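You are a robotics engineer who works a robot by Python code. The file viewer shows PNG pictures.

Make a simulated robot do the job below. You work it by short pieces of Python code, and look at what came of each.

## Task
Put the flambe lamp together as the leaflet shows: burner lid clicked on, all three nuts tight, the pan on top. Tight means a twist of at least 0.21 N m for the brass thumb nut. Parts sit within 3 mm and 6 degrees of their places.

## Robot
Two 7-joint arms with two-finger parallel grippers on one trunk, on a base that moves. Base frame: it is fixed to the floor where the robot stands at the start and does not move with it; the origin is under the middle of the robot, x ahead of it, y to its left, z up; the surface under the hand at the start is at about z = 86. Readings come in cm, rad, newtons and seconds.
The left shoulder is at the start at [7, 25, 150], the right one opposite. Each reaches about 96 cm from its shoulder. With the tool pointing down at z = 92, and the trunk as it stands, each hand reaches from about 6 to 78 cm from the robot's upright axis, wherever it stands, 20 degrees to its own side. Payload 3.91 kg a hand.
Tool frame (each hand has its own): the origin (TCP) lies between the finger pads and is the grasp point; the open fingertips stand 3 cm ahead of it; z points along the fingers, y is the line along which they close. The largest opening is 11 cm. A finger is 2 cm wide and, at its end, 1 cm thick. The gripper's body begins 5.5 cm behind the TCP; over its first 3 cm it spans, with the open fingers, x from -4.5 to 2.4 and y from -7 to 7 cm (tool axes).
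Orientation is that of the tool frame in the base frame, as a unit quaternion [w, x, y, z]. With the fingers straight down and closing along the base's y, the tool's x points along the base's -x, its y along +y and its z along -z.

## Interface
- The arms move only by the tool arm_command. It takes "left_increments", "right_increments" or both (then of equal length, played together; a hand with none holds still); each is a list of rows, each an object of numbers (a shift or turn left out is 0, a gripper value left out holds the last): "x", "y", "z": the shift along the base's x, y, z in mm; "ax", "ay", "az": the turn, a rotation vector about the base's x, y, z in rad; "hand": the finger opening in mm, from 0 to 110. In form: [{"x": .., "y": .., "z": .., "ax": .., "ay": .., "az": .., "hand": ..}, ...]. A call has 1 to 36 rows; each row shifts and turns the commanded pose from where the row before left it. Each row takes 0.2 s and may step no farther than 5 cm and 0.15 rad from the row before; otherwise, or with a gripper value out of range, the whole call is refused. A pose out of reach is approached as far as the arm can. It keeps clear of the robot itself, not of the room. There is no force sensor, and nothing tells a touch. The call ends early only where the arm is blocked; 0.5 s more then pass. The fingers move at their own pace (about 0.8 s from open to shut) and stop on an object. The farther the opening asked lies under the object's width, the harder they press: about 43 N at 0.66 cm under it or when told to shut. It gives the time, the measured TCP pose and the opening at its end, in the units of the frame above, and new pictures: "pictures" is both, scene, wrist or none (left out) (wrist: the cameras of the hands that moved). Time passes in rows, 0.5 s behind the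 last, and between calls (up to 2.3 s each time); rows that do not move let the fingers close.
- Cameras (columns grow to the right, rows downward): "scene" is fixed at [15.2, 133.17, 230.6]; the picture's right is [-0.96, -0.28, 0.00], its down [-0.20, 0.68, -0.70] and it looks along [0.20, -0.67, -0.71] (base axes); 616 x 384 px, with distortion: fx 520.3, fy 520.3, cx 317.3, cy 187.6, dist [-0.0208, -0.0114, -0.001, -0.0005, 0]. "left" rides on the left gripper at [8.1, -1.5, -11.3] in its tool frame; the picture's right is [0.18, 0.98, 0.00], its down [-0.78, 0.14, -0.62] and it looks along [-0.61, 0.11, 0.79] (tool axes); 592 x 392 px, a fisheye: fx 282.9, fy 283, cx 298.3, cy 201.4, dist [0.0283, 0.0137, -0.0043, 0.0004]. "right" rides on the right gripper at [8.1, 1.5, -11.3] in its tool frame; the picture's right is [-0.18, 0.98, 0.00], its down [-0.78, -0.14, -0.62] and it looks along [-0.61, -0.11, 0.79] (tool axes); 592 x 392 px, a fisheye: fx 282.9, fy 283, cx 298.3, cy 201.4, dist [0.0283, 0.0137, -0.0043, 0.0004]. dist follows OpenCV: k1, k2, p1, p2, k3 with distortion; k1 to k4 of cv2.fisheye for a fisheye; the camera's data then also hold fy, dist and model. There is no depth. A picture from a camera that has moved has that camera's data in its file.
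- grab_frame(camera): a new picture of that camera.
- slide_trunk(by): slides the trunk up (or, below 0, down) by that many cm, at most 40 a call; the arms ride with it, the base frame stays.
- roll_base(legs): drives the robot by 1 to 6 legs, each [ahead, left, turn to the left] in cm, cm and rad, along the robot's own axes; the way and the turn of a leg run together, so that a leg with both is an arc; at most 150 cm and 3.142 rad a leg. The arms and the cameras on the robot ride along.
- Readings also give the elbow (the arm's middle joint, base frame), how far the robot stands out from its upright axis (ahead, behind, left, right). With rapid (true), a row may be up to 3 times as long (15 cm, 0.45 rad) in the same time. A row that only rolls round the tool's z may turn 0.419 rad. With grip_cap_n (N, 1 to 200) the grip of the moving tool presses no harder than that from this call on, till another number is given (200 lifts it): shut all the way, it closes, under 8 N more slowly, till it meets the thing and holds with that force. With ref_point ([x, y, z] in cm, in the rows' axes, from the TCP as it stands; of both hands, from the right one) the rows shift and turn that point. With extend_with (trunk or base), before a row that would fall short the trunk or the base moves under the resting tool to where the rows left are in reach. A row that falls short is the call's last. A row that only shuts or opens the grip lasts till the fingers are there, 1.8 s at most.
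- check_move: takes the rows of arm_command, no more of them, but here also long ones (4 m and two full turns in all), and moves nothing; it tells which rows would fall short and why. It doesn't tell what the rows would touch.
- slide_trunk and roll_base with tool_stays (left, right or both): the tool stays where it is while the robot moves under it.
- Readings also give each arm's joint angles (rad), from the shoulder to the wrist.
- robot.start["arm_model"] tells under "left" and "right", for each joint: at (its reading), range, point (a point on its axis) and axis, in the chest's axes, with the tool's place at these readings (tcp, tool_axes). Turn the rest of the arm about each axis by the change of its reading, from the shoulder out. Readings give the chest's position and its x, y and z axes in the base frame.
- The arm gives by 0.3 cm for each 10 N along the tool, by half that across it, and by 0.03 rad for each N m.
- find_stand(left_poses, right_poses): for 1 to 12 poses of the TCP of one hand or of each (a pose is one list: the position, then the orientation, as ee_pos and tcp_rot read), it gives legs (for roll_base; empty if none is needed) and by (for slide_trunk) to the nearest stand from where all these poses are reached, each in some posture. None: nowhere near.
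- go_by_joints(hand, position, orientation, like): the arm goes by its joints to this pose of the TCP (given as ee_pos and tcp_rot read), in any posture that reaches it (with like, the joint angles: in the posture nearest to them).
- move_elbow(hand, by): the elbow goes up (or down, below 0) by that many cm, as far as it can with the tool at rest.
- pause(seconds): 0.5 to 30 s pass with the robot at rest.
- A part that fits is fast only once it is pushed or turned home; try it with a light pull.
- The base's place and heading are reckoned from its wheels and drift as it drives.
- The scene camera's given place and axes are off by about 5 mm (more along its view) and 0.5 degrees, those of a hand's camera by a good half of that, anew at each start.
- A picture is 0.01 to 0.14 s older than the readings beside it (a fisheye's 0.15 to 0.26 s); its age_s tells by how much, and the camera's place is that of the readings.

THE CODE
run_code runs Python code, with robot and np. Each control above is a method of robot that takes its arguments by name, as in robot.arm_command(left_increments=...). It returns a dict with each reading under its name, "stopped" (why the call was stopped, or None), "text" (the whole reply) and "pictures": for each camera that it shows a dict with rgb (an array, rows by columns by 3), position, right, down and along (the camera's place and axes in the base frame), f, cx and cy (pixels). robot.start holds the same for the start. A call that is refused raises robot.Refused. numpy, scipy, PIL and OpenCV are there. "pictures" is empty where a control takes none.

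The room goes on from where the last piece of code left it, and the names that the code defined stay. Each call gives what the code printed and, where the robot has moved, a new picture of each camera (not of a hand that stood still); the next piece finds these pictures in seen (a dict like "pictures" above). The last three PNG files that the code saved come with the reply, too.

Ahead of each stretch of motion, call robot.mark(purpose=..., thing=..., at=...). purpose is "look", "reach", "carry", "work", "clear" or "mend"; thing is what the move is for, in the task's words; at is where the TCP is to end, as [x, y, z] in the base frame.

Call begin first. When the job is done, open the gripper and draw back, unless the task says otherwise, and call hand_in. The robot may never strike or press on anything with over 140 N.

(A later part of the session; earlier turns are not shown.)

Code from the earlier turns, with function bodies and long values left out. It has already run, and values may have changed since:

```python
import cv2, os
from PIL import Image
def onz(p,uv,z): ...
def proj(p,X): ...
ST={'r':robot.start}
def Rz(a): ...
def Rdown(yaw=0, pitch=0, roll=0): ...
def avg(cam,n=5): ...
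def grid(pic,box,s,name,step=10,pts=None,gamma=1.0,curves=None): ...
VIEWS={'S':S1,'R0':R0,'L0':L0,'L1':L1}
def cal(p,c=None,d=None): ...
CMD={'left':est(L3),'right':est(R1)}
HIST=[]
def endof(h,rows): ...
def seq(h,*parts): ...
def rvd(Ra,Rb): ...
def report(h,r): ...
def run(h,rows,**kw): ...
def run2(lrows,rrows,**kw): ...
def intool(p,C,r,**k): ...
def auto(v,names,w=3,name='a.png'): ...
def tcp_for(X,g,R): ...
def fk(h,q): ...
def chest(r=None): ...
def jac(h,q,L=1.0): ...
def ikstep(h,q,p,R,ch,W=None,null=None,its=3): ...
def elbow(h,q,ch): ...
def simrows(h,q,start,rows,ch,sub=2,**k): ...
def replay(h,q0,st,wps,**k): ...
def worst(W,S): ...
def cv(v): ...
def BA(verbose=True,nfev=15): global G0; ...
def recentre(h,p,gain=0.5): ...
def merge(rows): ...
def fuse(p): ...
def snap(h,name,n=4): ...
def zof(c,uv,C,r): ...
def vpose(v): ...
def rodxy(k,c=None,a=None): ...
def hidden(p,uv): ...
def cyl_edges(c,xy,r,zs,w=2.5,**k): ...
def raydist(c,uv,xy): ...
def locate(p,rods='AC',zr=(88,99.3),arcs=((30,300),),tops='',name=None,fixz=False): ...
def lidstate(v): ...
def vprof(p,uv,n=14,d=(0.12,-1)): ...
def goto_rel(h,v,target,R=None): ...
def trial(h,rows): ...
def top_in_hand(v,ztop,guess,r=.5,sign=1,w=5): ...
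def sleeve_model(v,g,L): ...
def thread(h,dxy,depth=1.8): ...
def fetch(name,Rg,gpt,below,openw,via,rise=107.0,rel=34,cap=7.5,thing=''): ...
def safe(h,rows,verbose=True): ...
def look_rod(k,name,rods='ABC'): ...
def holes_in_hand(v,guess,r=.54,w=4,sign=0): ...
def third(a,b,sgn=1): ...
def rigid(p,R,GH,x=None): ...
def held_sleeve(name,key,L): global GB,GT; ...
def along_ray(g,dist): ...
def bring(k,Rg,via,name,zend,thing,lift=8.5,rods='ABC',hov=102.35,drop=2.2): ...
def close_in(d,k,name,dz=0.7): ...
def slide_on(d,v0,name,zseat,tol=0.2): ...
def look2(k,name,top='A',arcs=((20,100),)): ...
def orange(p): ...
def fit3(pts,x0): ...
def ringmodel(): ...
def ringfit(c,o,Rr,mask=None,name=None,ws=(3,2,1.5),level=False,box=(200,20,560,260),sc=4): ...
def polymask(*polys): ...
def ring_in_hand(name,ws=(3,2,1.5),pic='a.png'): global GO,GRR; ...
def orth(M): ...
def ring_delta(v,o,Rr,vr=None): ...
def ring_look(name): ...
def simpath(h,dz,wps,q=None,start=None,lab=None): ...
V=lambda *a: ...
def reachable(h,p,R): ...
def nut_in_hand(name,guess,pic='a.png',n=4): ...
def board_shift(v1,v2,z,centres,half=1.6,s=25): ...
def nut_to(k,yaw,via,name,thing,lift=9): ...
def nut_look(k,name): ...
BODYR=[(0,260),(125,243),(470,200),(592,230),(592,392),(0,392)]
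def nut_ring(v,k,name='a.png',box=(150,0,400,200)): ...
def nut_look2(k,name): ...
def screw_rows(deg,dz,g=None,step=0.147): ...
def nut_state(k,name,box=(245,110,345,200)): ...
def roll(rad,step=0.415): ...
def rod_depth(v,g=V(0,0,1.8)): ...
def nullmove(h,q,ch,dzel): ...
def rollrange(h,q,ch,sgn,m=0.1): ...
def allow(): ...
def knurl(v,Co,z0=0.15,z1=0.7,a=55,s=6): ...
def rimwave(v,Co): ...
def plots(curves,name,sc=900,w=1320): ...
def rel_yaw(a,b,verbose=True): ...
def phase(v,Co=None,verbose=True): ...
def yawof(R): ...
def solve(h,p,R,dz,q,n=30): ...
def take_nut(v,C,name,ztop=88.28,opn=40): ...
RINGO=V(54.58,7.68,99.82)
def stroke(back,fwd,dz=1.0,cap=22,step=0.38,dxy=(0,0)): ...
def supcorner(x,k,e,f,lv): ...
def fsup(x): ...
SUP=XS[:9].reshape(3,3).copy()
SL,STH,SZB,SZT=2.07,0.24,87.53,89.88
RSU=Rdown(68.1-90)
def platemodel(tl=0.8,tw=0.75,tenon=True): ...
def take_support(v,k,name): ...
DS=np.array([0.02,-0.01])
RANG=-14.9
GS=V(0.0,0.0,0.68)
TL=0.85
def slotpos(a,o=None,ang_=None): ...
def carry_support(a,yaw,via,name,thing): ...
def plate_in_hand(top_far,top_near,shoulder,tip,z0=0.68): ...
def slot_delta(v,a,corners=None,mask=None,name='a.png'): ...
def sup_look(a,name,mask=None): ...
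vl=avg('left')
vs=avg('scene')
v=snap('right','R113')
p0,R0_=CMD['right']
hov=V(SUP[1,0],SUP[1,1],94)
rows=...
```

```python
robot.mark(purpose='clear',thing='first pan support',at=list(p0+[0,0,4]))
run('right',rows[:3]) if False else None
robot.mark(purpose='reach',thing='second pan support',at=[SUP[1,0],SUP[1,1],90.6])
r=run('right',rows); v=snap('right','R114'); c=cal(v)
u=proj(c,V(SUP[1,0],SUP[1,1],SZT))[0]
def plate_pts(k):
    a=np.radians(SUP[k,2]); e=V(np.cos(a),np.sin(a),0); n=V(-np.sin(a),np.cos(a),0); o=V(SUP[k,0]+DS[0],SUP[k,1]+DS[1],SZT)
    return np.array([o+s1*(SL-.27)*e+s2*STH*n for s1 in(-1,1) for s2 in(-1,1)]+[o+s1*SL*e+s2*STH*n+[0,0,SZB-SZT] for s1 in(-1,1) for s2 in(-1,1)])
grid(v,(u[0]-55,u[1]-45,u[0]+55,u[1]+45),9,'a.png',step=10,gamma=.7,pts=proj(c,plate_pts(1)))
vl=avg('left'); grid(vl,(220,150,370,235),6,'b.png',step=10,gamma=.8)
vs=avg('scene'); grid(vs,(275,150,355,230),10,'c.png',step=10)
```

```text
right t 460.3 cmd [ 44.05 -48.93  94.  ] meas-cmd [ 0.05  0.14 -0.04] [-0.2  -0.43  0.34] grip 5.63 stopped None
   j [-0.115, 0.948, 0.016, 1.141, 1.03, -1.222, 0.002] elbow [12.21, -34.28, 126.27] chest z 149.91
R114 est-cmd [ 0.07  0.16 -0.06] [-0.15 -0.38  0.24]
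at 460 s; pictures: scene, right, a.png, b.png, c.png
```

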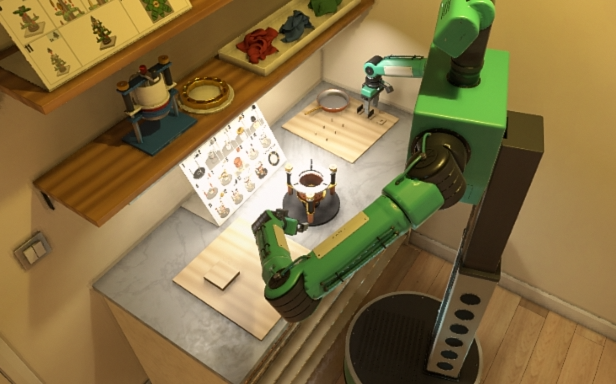

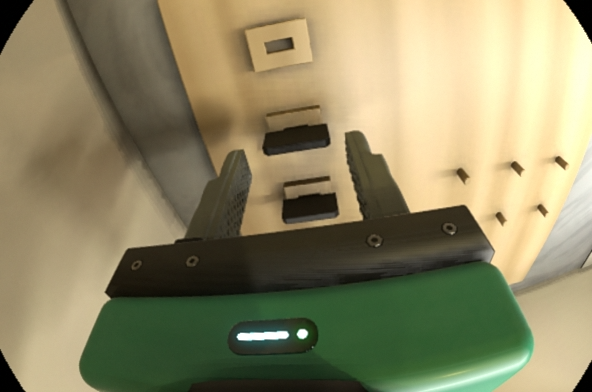

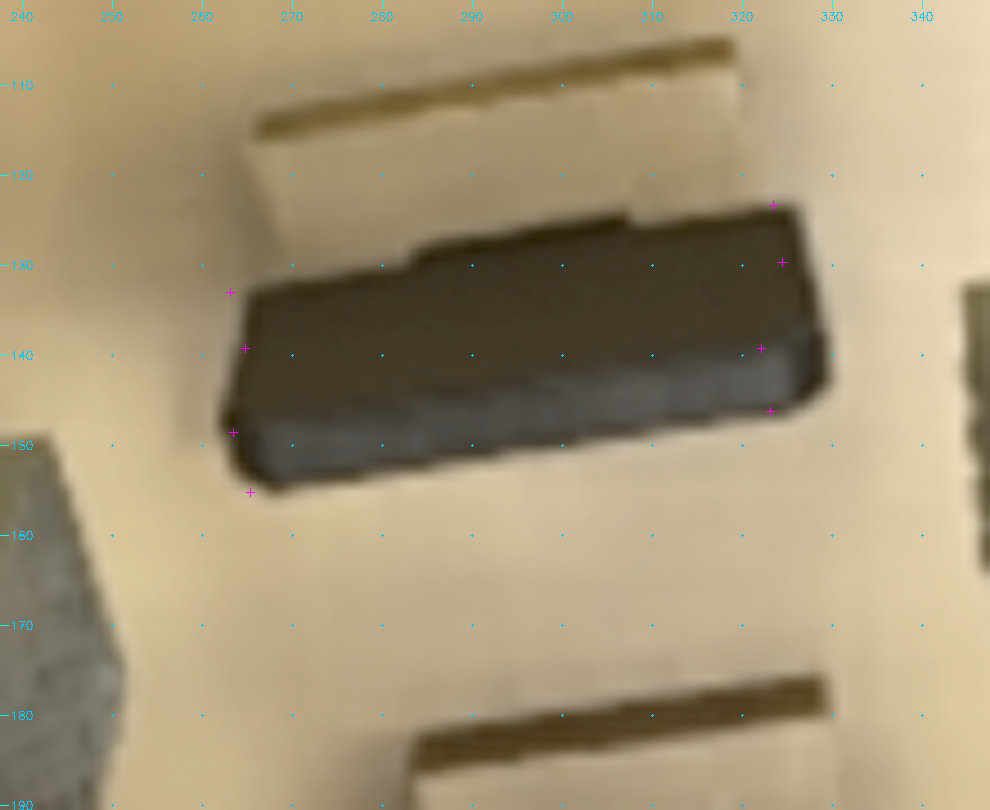

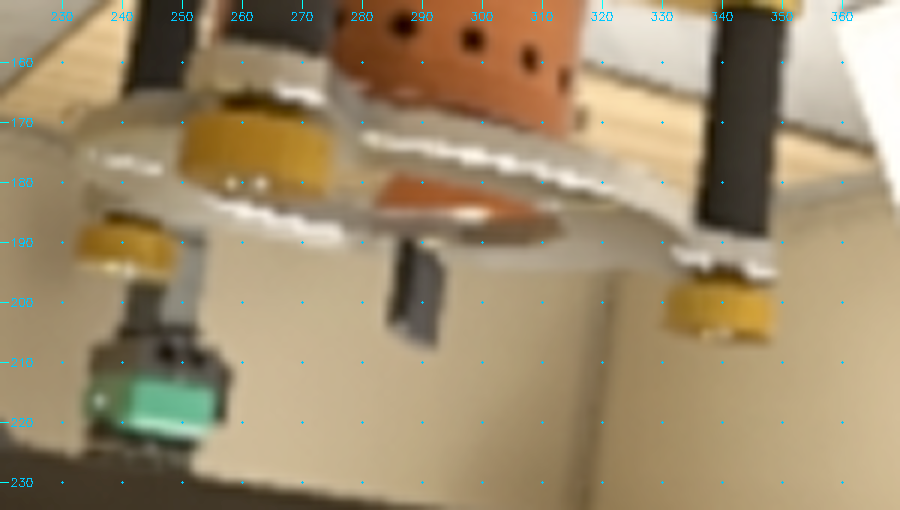

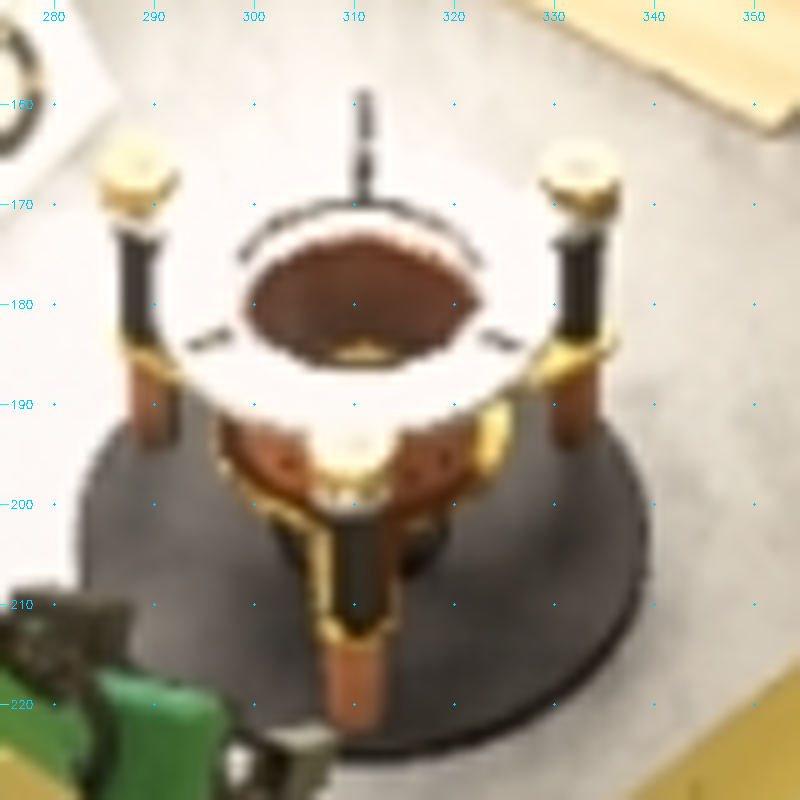

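```python
pp=plate_pts(1); U=proj(c,pp)
obs=onz(c,[(265.3,132.8),(326.3,123.3)],SZB).mean(0); 
far=[i for i in range(4,8) if U[i,1]<134 and (U[i,0]<270 or U[i,1]<126)]
print(U[far]); dd=obs-pp[far].mean(0); print(dd)
SUP[1,:2]+=dd[:2]
v=take_support(v,1,'R115')
```

```text
[[263.16 133.05]
 [323.49 123.29]]
[0.08 0.15 0.  ]
[ 0.03 -0.03 -3.33]
right t 462.9 cmd [ 44.08 -48.96  90.67] meas-cmd [-0.04  0.07 -0.03] [-0.25 -0.07  0.22] grip 4.17 stopped None
   j [-0.047, 0.899, -0.031, 1.035, 0.997, -1.176, -0.045] elbow [13.87, -33.14, 124.82] chest z 149.92
R115 est-cmd [-0.04  0.07 -0.09] [-0.28 -0.06  0.19]
top expected in hand [-0.07  0.13  0.7 ]
at 463 s; pictures: scene, right, a.png
```

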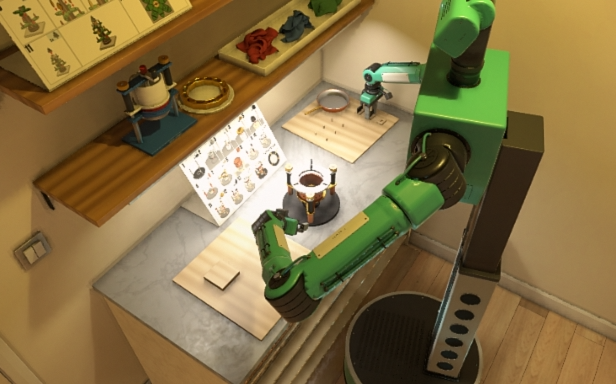

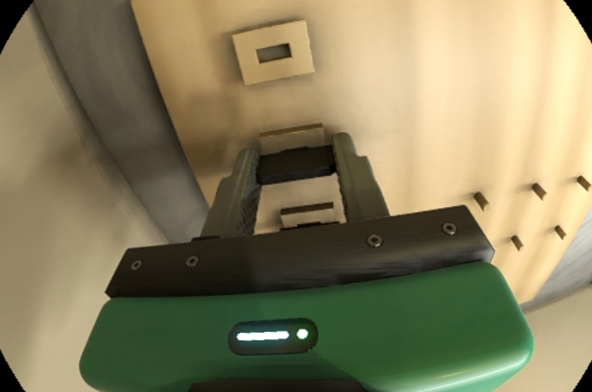

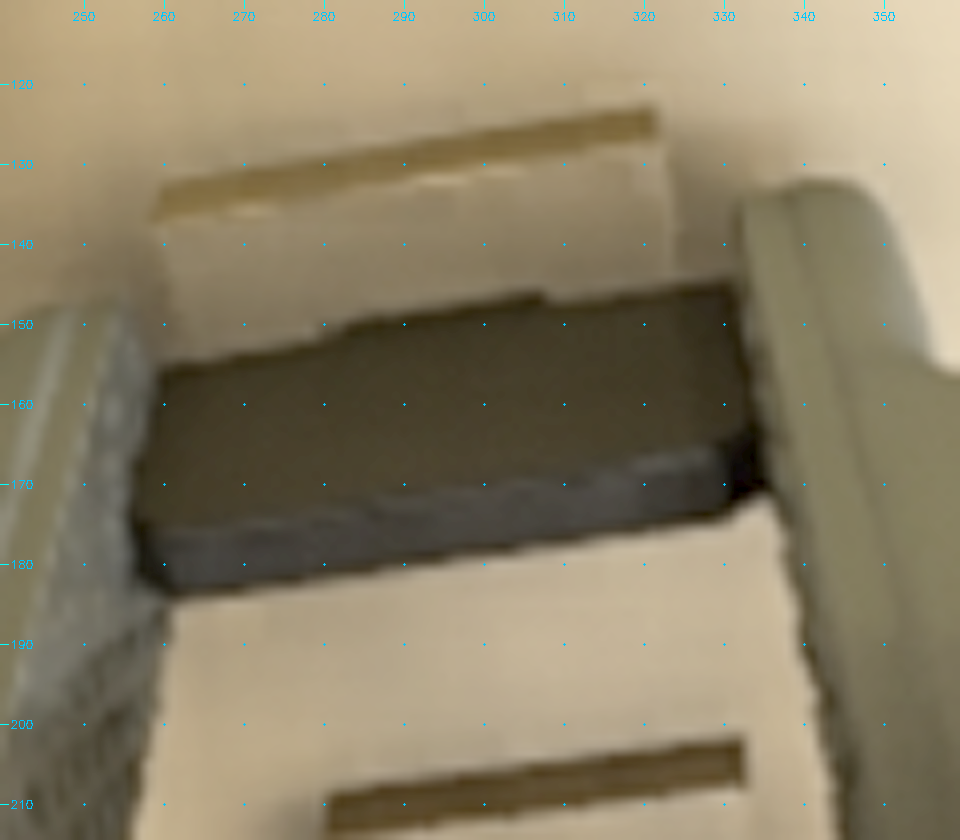

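```python
v=carry_support(RANG+60,-44.9,[(V(50,-18,107.3),Rdown(-32)),(V(56.5,5,107.5),Rdown(-42))],'R116','second pan support')
if v is not None: grid(v,(150,0,560,260),2.5,'c.png',step=20,gamma=.8)
```

```text
rows 27 elbow t min -31.2 z 114..128 shelf 11.0 margin [0.92 0.61 1.95 0.55 1.81 0.07 1.55] every row is in reach
right t 469.2 cmd [ 58.72  11.84 104.45] meas-cmd [ 0.01  0.03 -0.04] [-0.11  0.04  0.13] grip 4.17 stopped None
   j [0.464, 0.307, -0.742, 1.688, 0.541, -1.819, 1.55] elbow [31.62, -12.96, 116.1] chest z 149.87
R116 est-cmd [-0.01  0.05 -0.07] [-0.11  0.02  0.11]
at 469 s; pictures: scene, right, a.png, b.png, c.png
```

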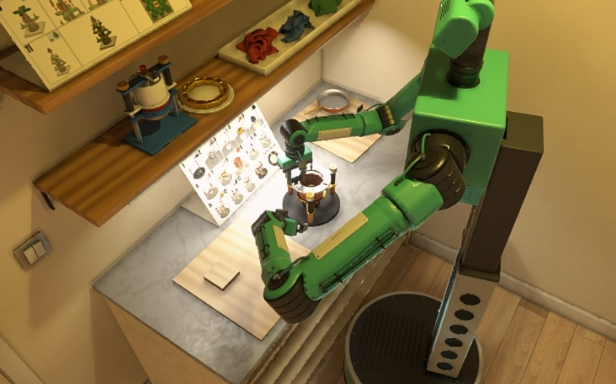

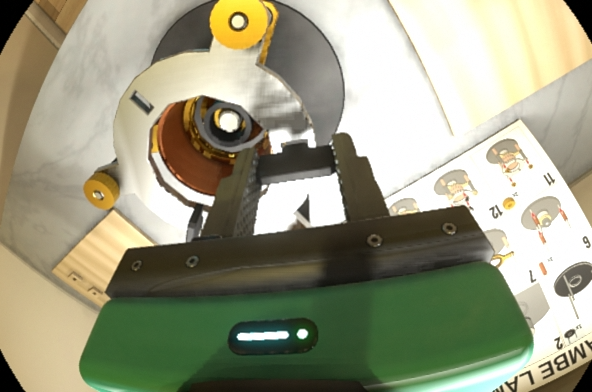

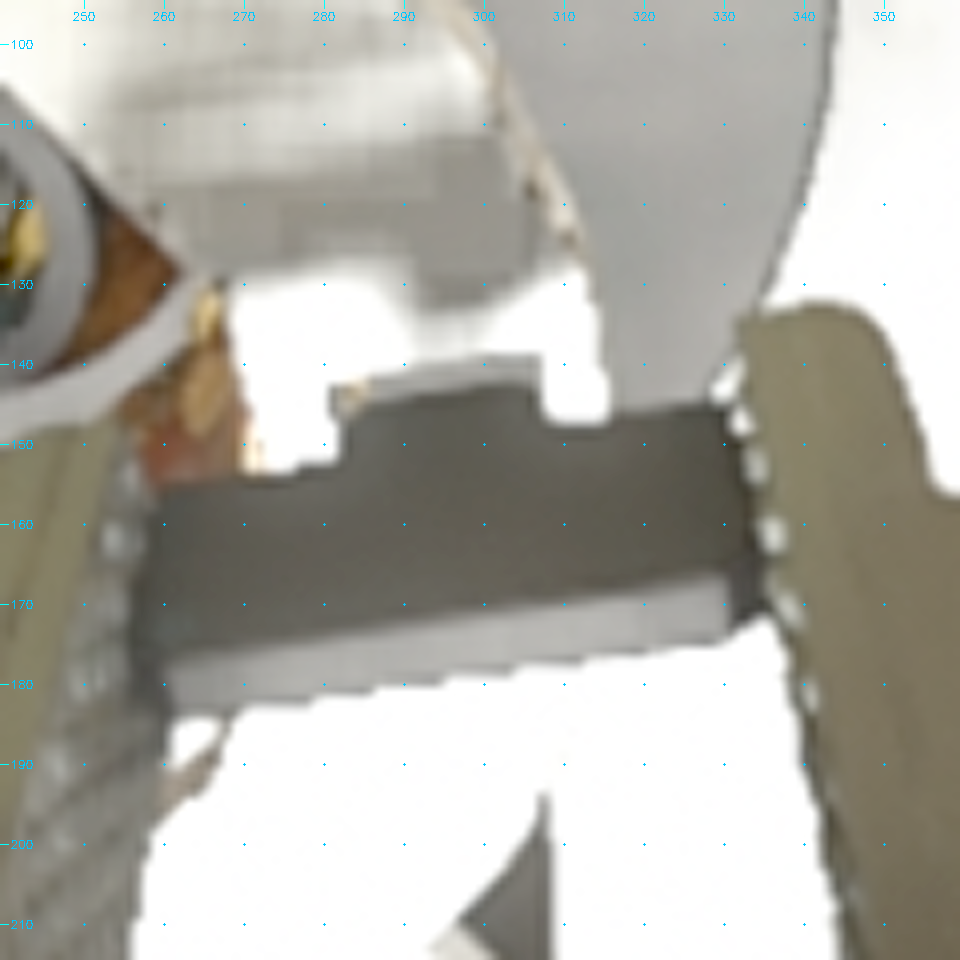

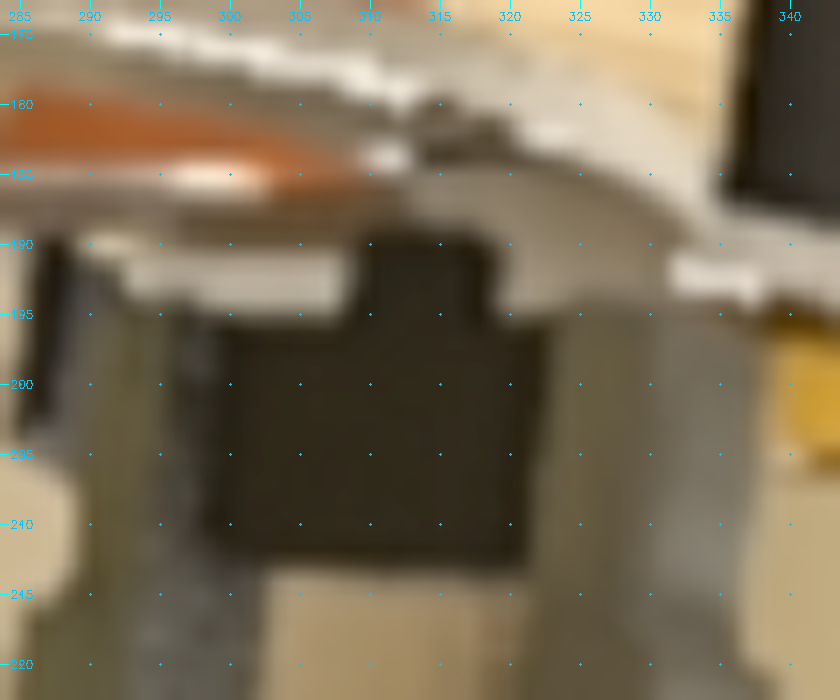

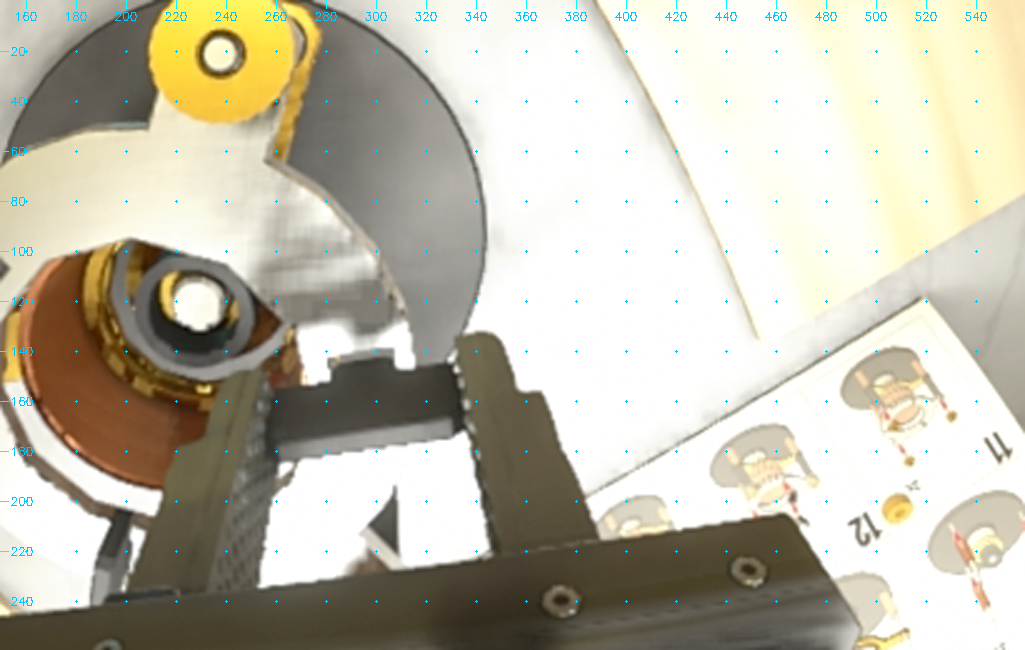

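```python
GTP,yy=plate_in_hand([(261,183.8),(330.7,174.3)],[(260,176.3),(330.5,165.8)],[(282,152.2),(307.3,147.7)],[(282.5,145.5),(306.5,142)]); print(GTP)
im=v['rgb'][110:392,370:592]; im=cv2.resize(im,None,fx=4,fy=4,interpolation=cv2.INTER_CUBIC); im=cv2.rotate(im,cv2.ROTATE_180); Image.fromarray((255*(im/255.)**1.6).astype(np.uint8)).save('a.png')
vs=avg('scene',8); im=vs['rgb'][95:230,175:295]; im=cv2.resize(im,None,fx=8,fy=8,interpolation=cv2.INTER_CUBIC); Image.fromarray((255*(im/255.)**1.8).astype(np.uint8)).save('b.png')
print([k for k in VIEWS.keys()])
```

```text
plate x,y,z,pitch,yaw,tenon len,half width [ 0.14 -0.02  0.7  -0.89  0.63  0.79  0.73] 2.3
[ 0.1  -0.02  3.84]
['S', 'R0', 'L0', 'L1', 'R1', 'L2', 'L3', 'L4', 'L5', 'L6', 'L7', 'L8', 'L9', 'R2', 'L10', 'L11', 'R3', 'R4', 'R5', 'R6', 'R7', 'R8', 'L12', 'R9', 'R10', 'R11', 'R12', 'R13', 'R14', 'R15', 'R16', 'R17', 'R18', 'R19', 'R20', 'R21', 'R22', 'R23', 'R24', 'R25', 'R26', 'R27', 'R28', 'R28b', 'R29', 'R30', 'R31', 'R32', 'R33', 'R34', 'R35', 'R36', 'R37', 'L13', 'L14', 'L15', 'L16', 'L17', 'L18', 'L19', 'L20', 'L21', 'L22', 'L23', 'L24', 'R38', 'R39', 'R40', 'R41', 'R42', 'R43', 'R43b', 'R44', 'R45', 'R46', 'R47', 'R47b', 'R48', 'R49', 'R50', 'R51', 'R52', 'R52b', 'L25', 'R53', 'L26', 'L27', 'L28', 'R54', 'L29', 'L30', 'L31', 'R55', 'R56', 'L32', 'R57', 'R58', 'R59', 'R60', 'R60L', 'R61', 'R61L', 'R62', 'R62L', 'R63', 'R63L', 'R64', 'R64L', 'R65', 'R65L', 'R66', 'R66L', 'R67', 'R67L', 'R68', 'R68L', 'R69', 'R69L', 'R70', 'R70L', 'R71', 'R71L', 'R72', 'R72L', 'R73', 'R73L', 'R74', 'R74L', 'R75', 'R75L', 'R76', 'R76L', 'R77', 'R77L', 'R78', 'R78L', 'R79', 'R79L', 'R80', 'R80L', 'R81', 'R81L', 'R82', 'R82L', 'R83', 'R84', 'R85', 'R85L', 'R86', 'R86L', 'R87', 'R87L', 'R88', 'R88L', 'R89', 'R89L', 'R90',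 'R90L', 'R91', 'R91L', 'R92', 'R92L', 'R93', 'R93L', 'R94', 'R94L', 'R95', 'R96', 'R97', 'R97L', 'R98', 'R98L', 'R99', 'R99L', 'R100', 'R100L', 'R101', 'R101L', 'R102', 'R102L', 'R103', 'R103L', 'R104', 'R104L', 'R105', 'R105L', 'R106', 'R106L', 'R107', 'R108', 'R109', 'R109L', 'R110', 'R110L', 'R111', 'R111L', 'R112', 'R113', 'R114', 'R115', 'R116', 'R116L']
at 469 s; pictures: a.png, b.png
```

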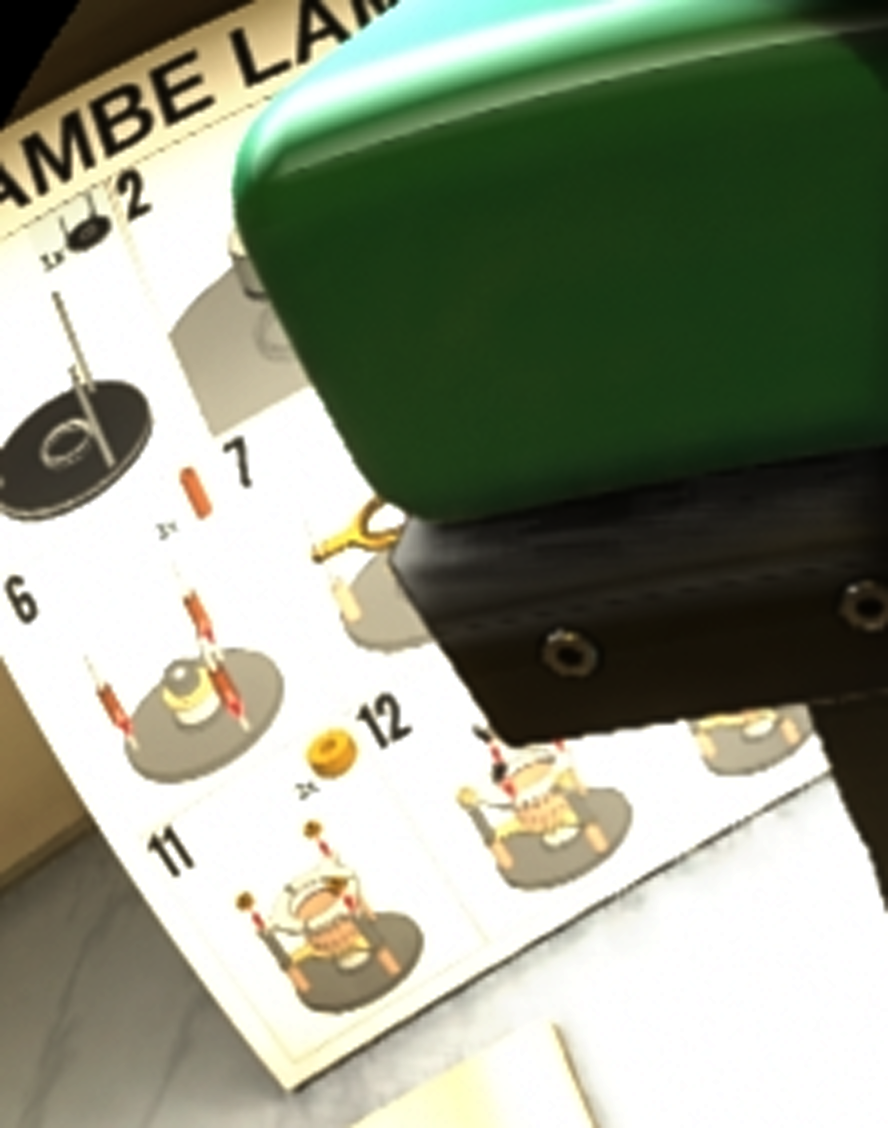

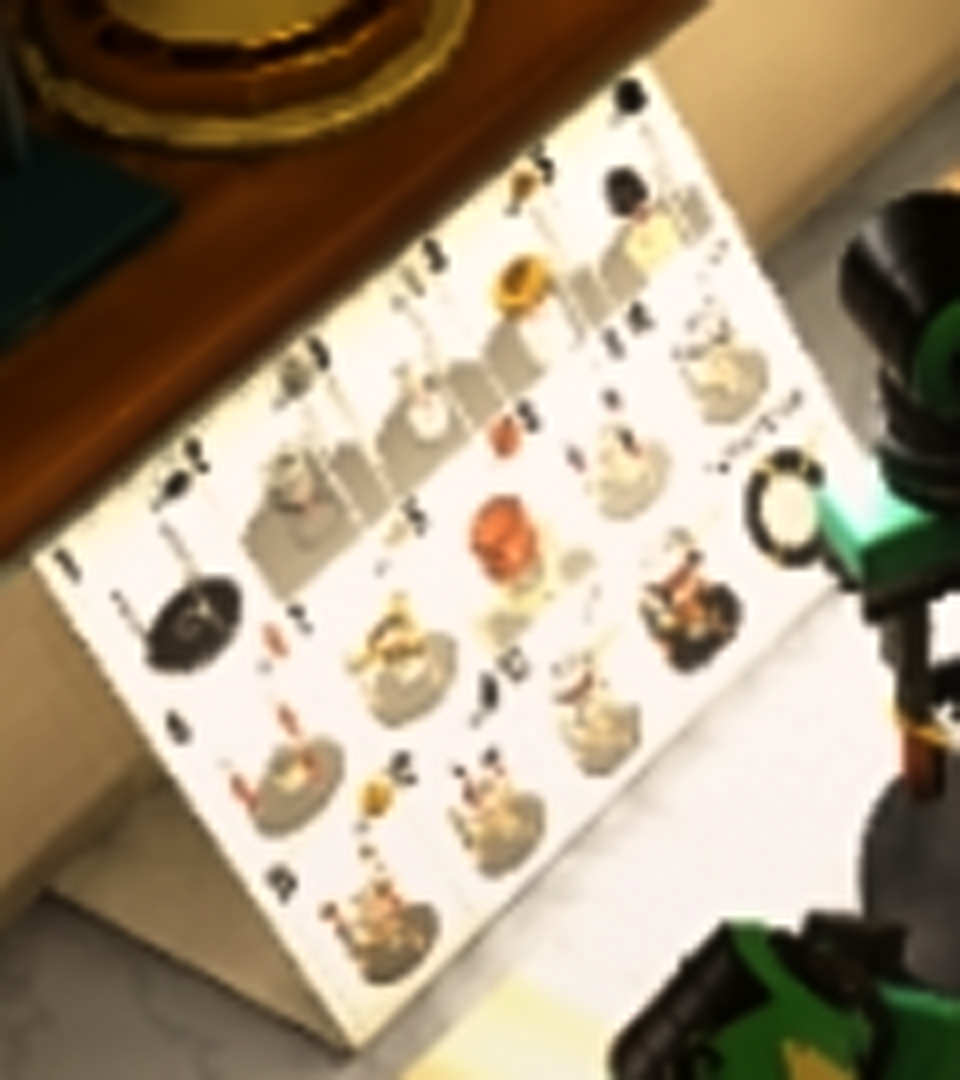

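```python
print(BODYR)
c=cal(v); p,R=v['tcp']
X=onz(c,[(280.7,142.7),(307.2,138.7)],RINGO[2]); m=X.mean(0)-R[:,0]*0.36; tip=p+R@GTP
print(np.linalg.norm(X[0]-X[1]),m-tip,R.T@(m-tip), np.degrees(np.arctan2(*(X[1]-X[0])[[1,0]])))
print(slotpos(RANG+60)-tip)
```

```text
[(0, 260), (125, 243), (470, 200), (592, 230), (592, 392), (0, 392)]
1.6624312495822027 [ 0.12 -0.24 -0.72] [-0.26 -0.09  0.72] 44.441441970967006
[ 0.1  -0.1  -0.72]
at 469 s; pictures: none, as the robot has not moved
```

```python
GRIPM=[(200,240),(212,178),(232,145),(258,143),(260,150),(279,146),(279,137),(309,134),(311,142),(328,140),(332,128),(354,128),(392,220),(392,240)]
def nutmask(c,r=1.75):
    out=[]
    for k in range(3):
        a=np.radians(RANG+120*k); o=RINGO+9.2*V(np.cos(a),np.sin(a),0); th=np.linspace(0,2*np.pi,16)
        X=np.vstack([o+np.c_[r*np.cos(th),r*np.sin(th),np.full(16,z)] for z in(0.25,1.7)])
        out.append(cv2.convexHull(proj(c,X).astype(np.float32)).reshape(-1,2))
    return out
def supmask(c,angs):
    out=[]
    for a in np.radians(angs):
        e=V(np.cos(a),np.sin(a),0); n=V(-np.sin(a),np.cos(a),0)
        X=np.array([RINGO+r*e+s*n+[0,0,z] for r in(3.6,8.1) for s in(-.5,.5) for z in(0,2.5)])
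        out.append(cv2.convexHull(proj(c,X).astype(np.float32)).reshape(-1,2))
    return out
M2=polymask(BODYR,GRIPM,*nutmask(c),*supmask(c,[RANG+300]))
o,Rr=ringfit(c,RINGO,Rz(RANG),mask=M2,name='a.png',ws=(4,2,1.5),level=True,box=(80,0,380,250),sc=4)
an=np.degrees(np.arctan2(Rr[1,0],Rr[0,0])); s_=slotpos(60+an,o); print(s_-tip,R.T@(s_-tip))
def slotc(a,o,hw=0.36,hl=0.83):
    e=V(np.cos(np.radians(a)),np.sin(np.radians(a)),0); n=V(-e[1],e[0],0); return np.array([slotpos(a,o)+s1*hl*e+s2*hw*n for s1 in(-1,1) for s2 in(-1,1)])
grid(v,(265,125,325,170),16,'b.png',step=5,gamma=1.0,pts=proj(c,slotc(60+an,o)))
grid(v,(115,80,170,125),16,'c.png',step=5,gamma=1.0,pts=proj(c,slotc(180+an,o)))
```

```text
ring o [54.57  7.5  99.85] rot [ 0.    0.   -0.98] n 119 med 0.34
[ 0.15 -0.35 -0.69] [-0.35 -0.14  0.69]
at 469 s; pictures: a.png, b.png, c.png
```

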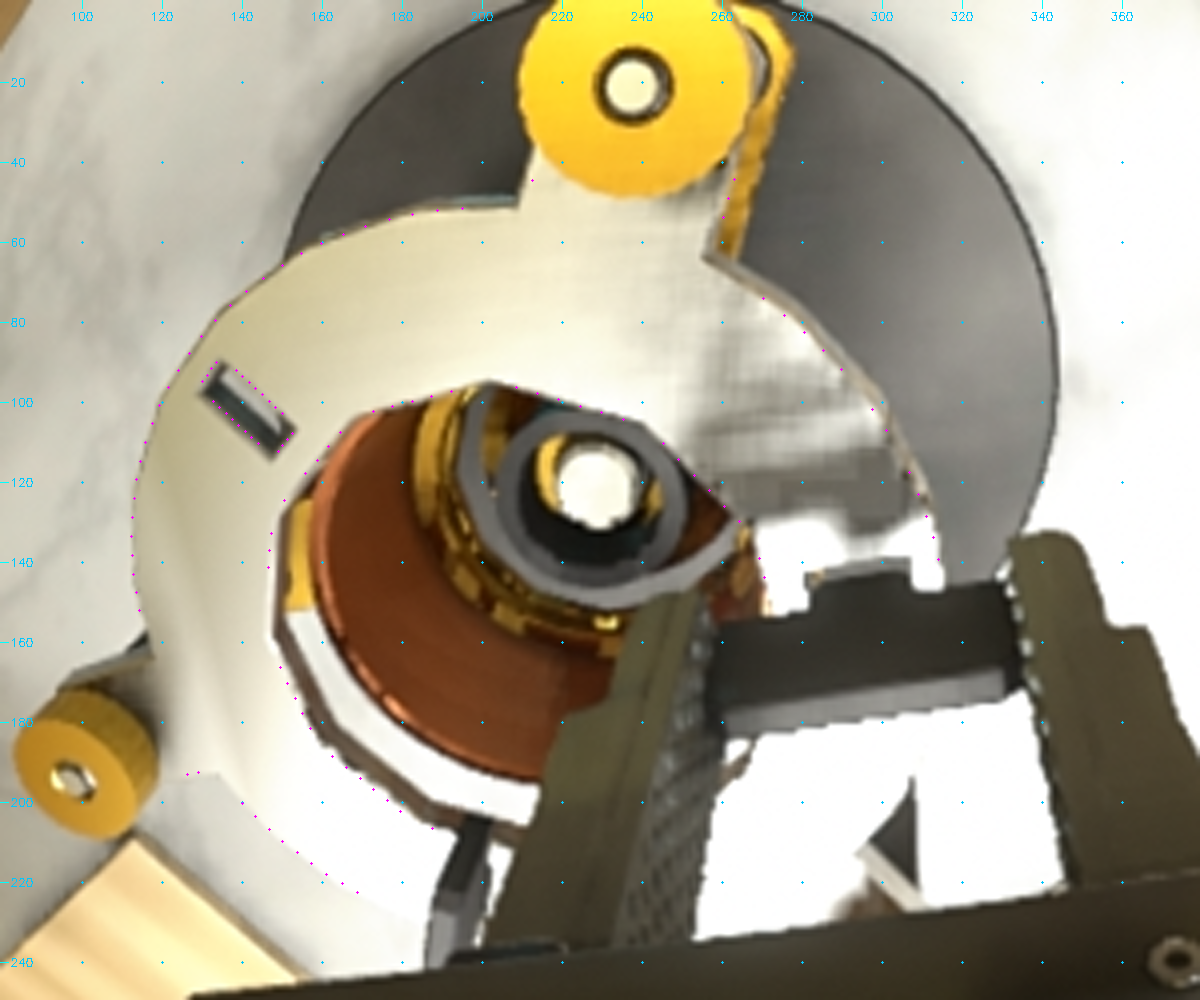

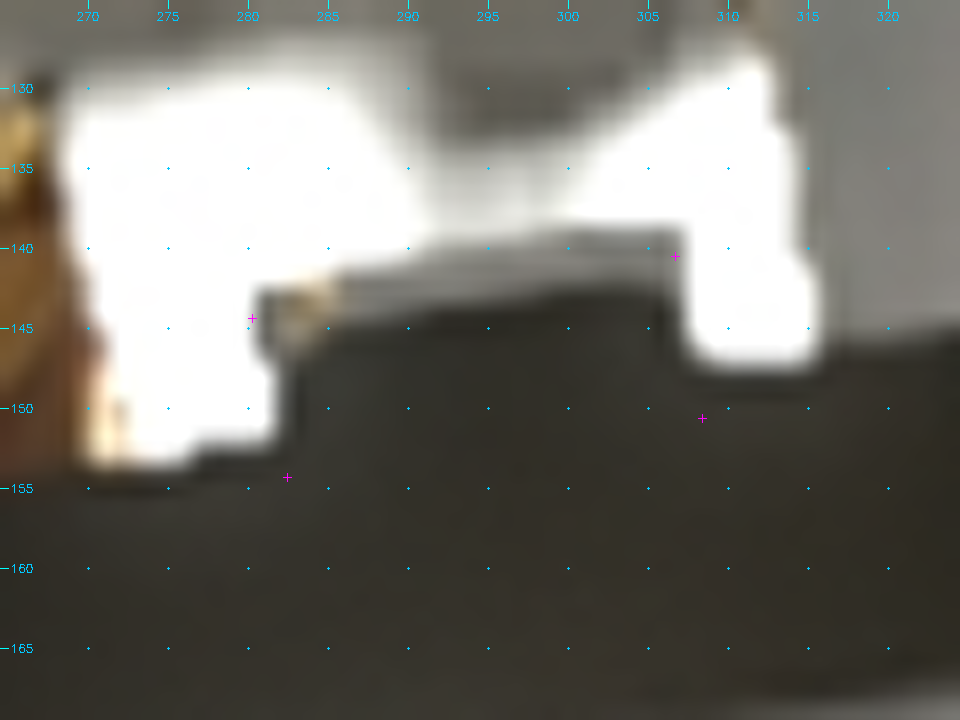

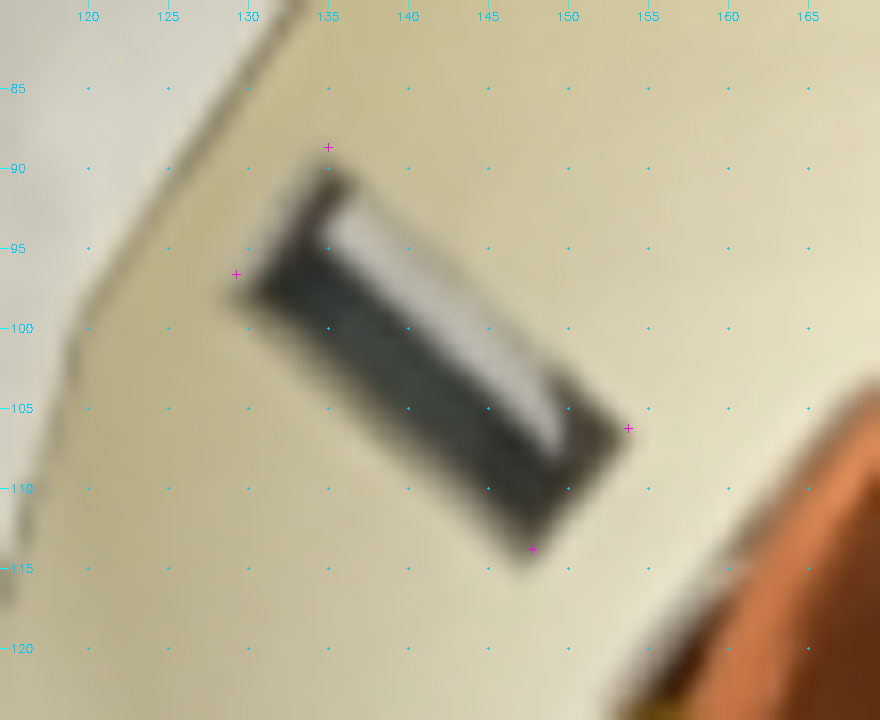

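```python
r=run('right',[{'x':0.6,'y':-1.2,'z':-2.6},{'x':0.5,'y':-1.1,'z':-2.4}])
v=snap('right','R117'); c=cal(v); grid(v,(265,125,325,170),16,'a.png',step=5,gamma=1.0)
vl=avg('left'); VIEWS['R117L']=vl; u=proj(cal(vl),slotpos(RANG+60)+[0,0,1.0])[0]
grid(vl,(u[0]-30,u[1]-22,u[0]+30,u[1]+28),14,'b.png',step=5,gamma=.8)
o,Rr=ringfit(c,RINGO,Rz(RANG),mask=polymask(BODYR,GRIPM,*nutmask(c),*supmask(c,[RANG+300])),ws=(4,2,1.5),level=True)
p,R=v['tcp']; tip=p+R@GTP; an=np.degrees(np.arctan2(Rr[1,0],Rr[0,0])); s_=slotpos(60+an,o); print(s_-tip,R.T@(s_-tip))
```

```text
right t 469.9 cmd [ 58.83  11.61 103.95] meas-cmd [-0.06 -0.09 -0.12] [-0.11  0.04  0.13] grip 4.17 stopped None
   j [0.463, 0.311, -0.74, 1.677, 0.539, -1.806, 1.541] elbow [31.06, -12.86, 116.01] chest z 149.87
R117 est-cmd [-0.06 -0.04 -0.11] [-0.15  0.03  0.18]
ring o [54.56  7.56 99.78] rot [ 0.   -0.   -0.77] n 126 med 0.33
[ 0.07  0.05 -0.22] [-0.02  0.09  0.22]
at 470 s; pictures: scene, right, a.png, b.png
```

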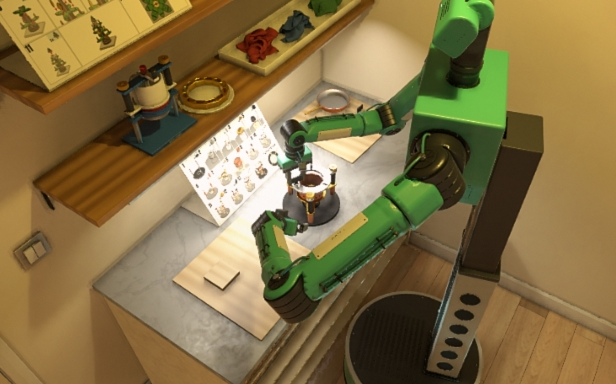

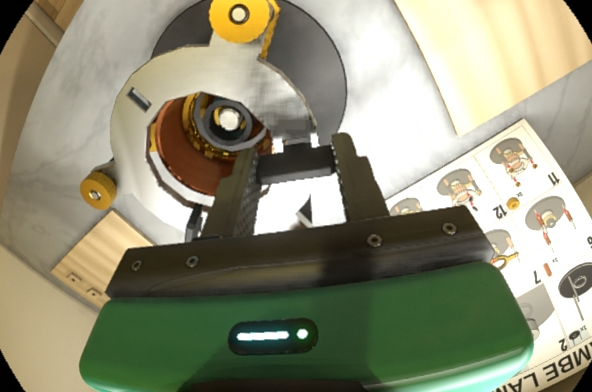

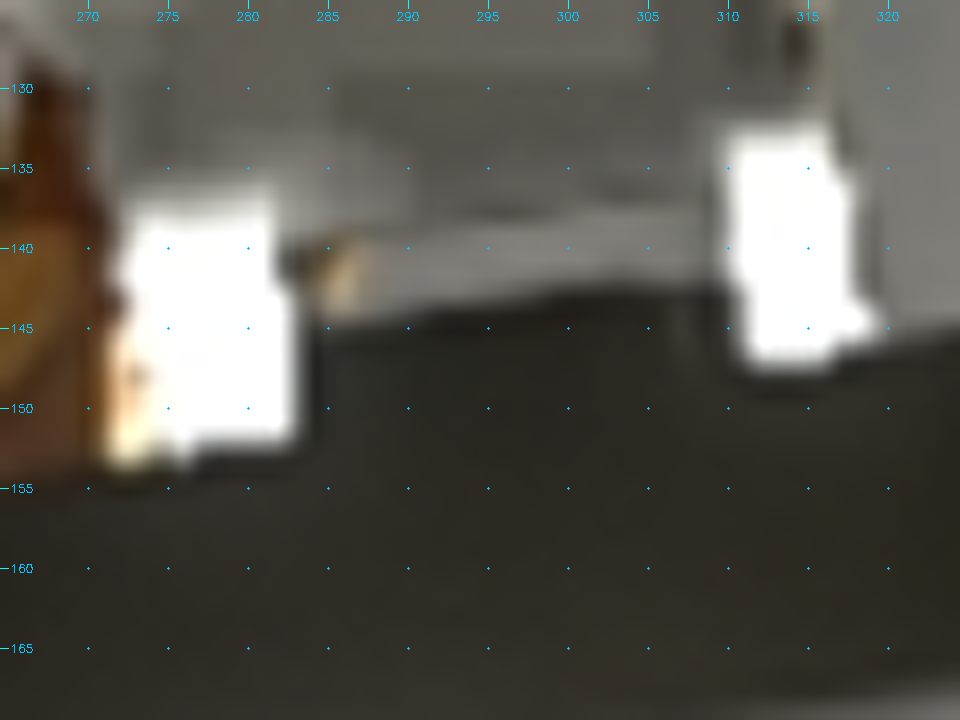

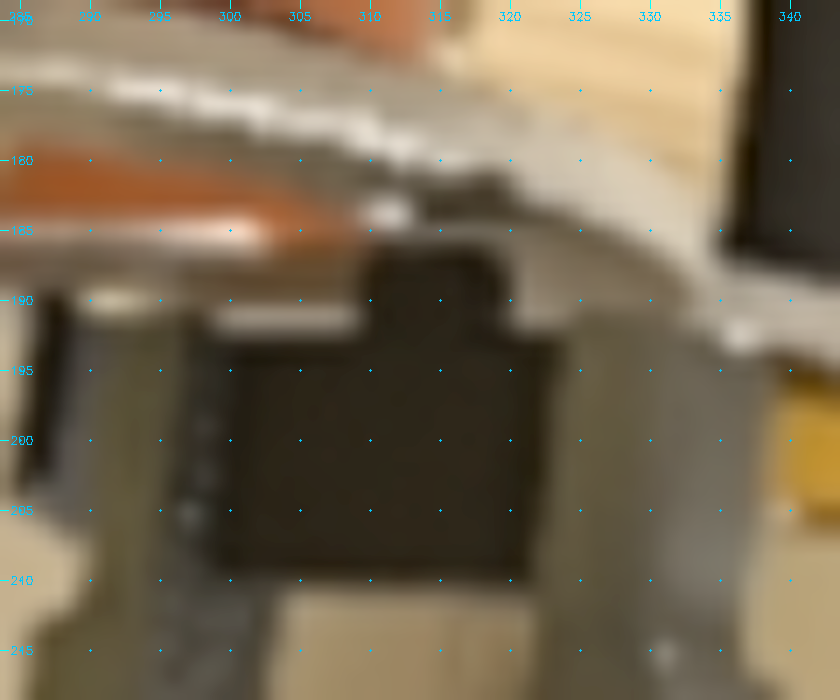

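```python
X=onz(c,[(281.7,140.3),(310,136.7)],RINGO[2]); m=X.mean(0)-R[:,0]*0.36; print(np.linalg.norm(X[0]-X[1]),m-tip,R.T@(m-tip))
r=run('right',[{'x':0.1,'y':0.8,'z':-0.5},{'z':-2.0},{'z':-2.0}])
def look2(name,a,done):
    v=snap('right',name); c=cal(v); grid(v,(255,120,340,190),12,'a.png',step=5,gamma=1.0)
    vl=avg('left'); VIEWS[name+'L']=vl; u=proj(cal(vl),slotpos(a)+[0,0,1.0])[0]
    grid(vl,(u[0]-30,u[1]-22,u[0]+30,u[1]+28),14,'b.png',step=5,gamma=.8)
    o,Rr=ringfit(c,RINGO,Rz(RANG),mask=polymask(BODYR,GRIPM,*nutmask(c),*supmask(c,done)),ws=(4,2,1.5),level=True)
    p,R=v['tcp']; tip=p+R@GTP; an=np.degrees(np.arctan2(Rr[1,0],Rr[0,0])); s_=slotpos(a-RANG+an,o); print('slot-tip',s_-tip,'tool',R.T@(s_-tip)); return v,c
v,c=look2('R118',RANG+60,[RANG+300])
```

```text
1.6986349679283044 [-0.02  0.17 -0.18] [0.13 0.11 0.18]
right t 470.9 cmd [ 58.84  11.69 103.5 ] meas-cmd [-0.04 -0.01 -0.01] [-0.11  0.04  0.13] grip 4.17 stopped None
   j [0.461, 0.305, -0.744, 1.667, 0.534, -1.796, 1.541] elbow [31.4, -12.86, 116.1] chest z 149.87
R118 est-cmd [-0.01  0.08 -0.02] [-0.12  0.09  0.18]
ring o [54.58  7.7  99.9 ] rot [-0.   0.  -0.7] n 127 med 0.37
slot-tip [ 0.02 -0.    0.26] tool [-0.02  0.02 -0.26]
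at 471 s; pictures: scene, right, a.png, b.png
```

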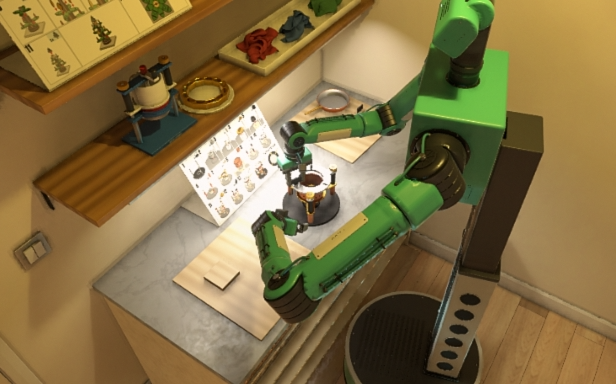

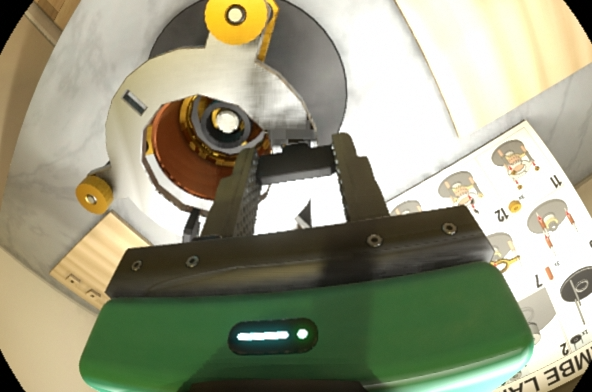

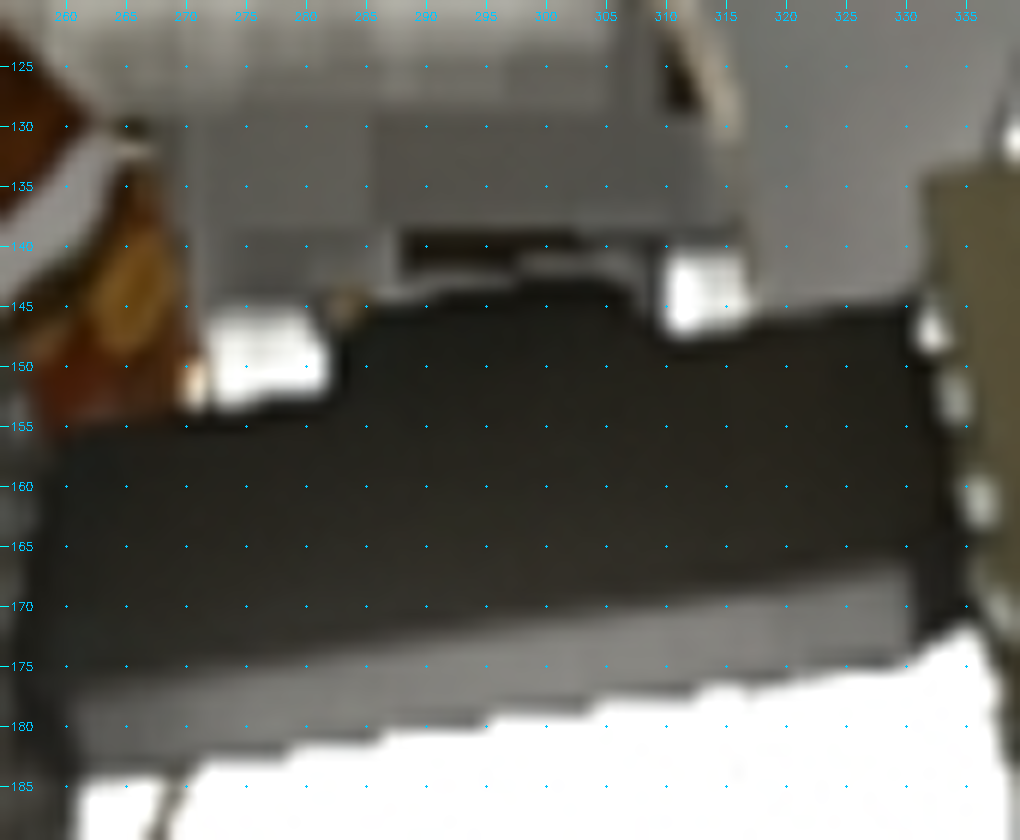

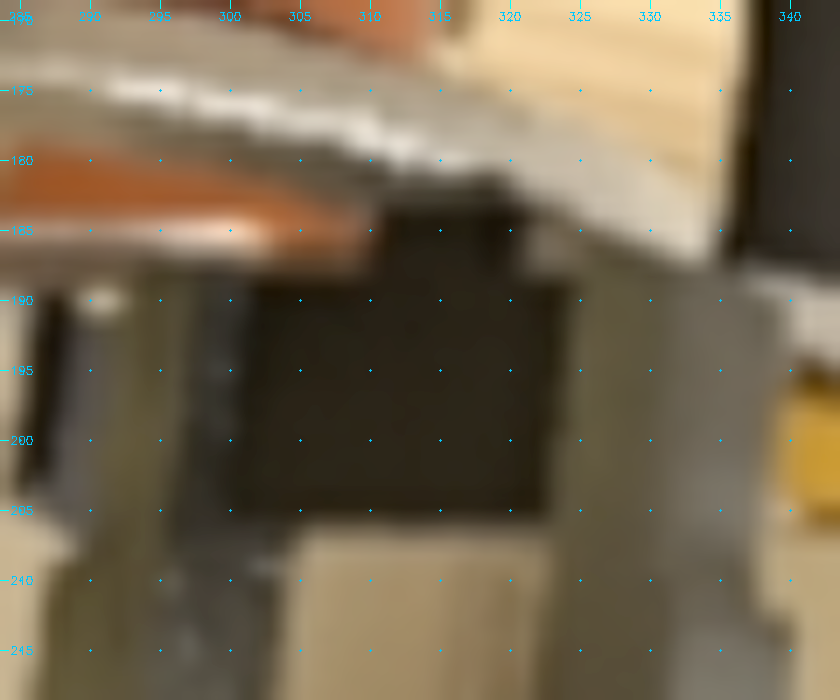

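```python
robot.mark(purpose='work',thing='second pan support, pressed home in its slot',at=[58.84,11.69,102.7])
r=run('right',[{'z':-3},{'z':-2.5},{'z':-1.7},{'z':-0.9}]); v,c=look2('R119',RANG+60,[RANG+300])
p0,R0_=CMD['right']; hov=V(SUP[2,0]+0.04,SUP[2,1]+0.05,94)
rows=seq('right',[{'hand':54},{'z':6},{'z':16}],([(p0+[-0.2,-0.3,4.3],R0_,54),(V(55,-3,107),Rdown(-39),56),(V(52,-22,105),Rdown(-31)),(hov+[0,0,4],RSU),(hov,RSU)],dict(blend=3,wmax=0.14)))
print(safe('right',rows))
```

```text
right t 471.8 cmd [ 58.84  11.69 102.69] meas-cmd [-0.05  0.07  0.18] [ 0.06 -0.15  0.23] grip 4.17 stopped None
   j [0.456, 0.305, -0.745, 1.656, 0.529, -1.78, 1.534] elbow [31.34, -12.47, 115.87] chest z 149.88
R119 est-cmd [-0.    0.08  0.16] [-0.   -0.15  0.2 ]
ring o [54.56  7.68 99.83] rot [-0.    0.   -0.67] n 124 med 0.41
slot-tip [-0.02 -0.03  0.82] tool [-0.01 -0.04 -0.82]
rows 25 elbow t min -31.4 z 116..132 shelf 9.4 margin [1.16 0.7  1.82 0.61 1.69 0.13 1.45] every row is in reach
True
at 472 s; pictures: scene, right, a.png, b.png
```

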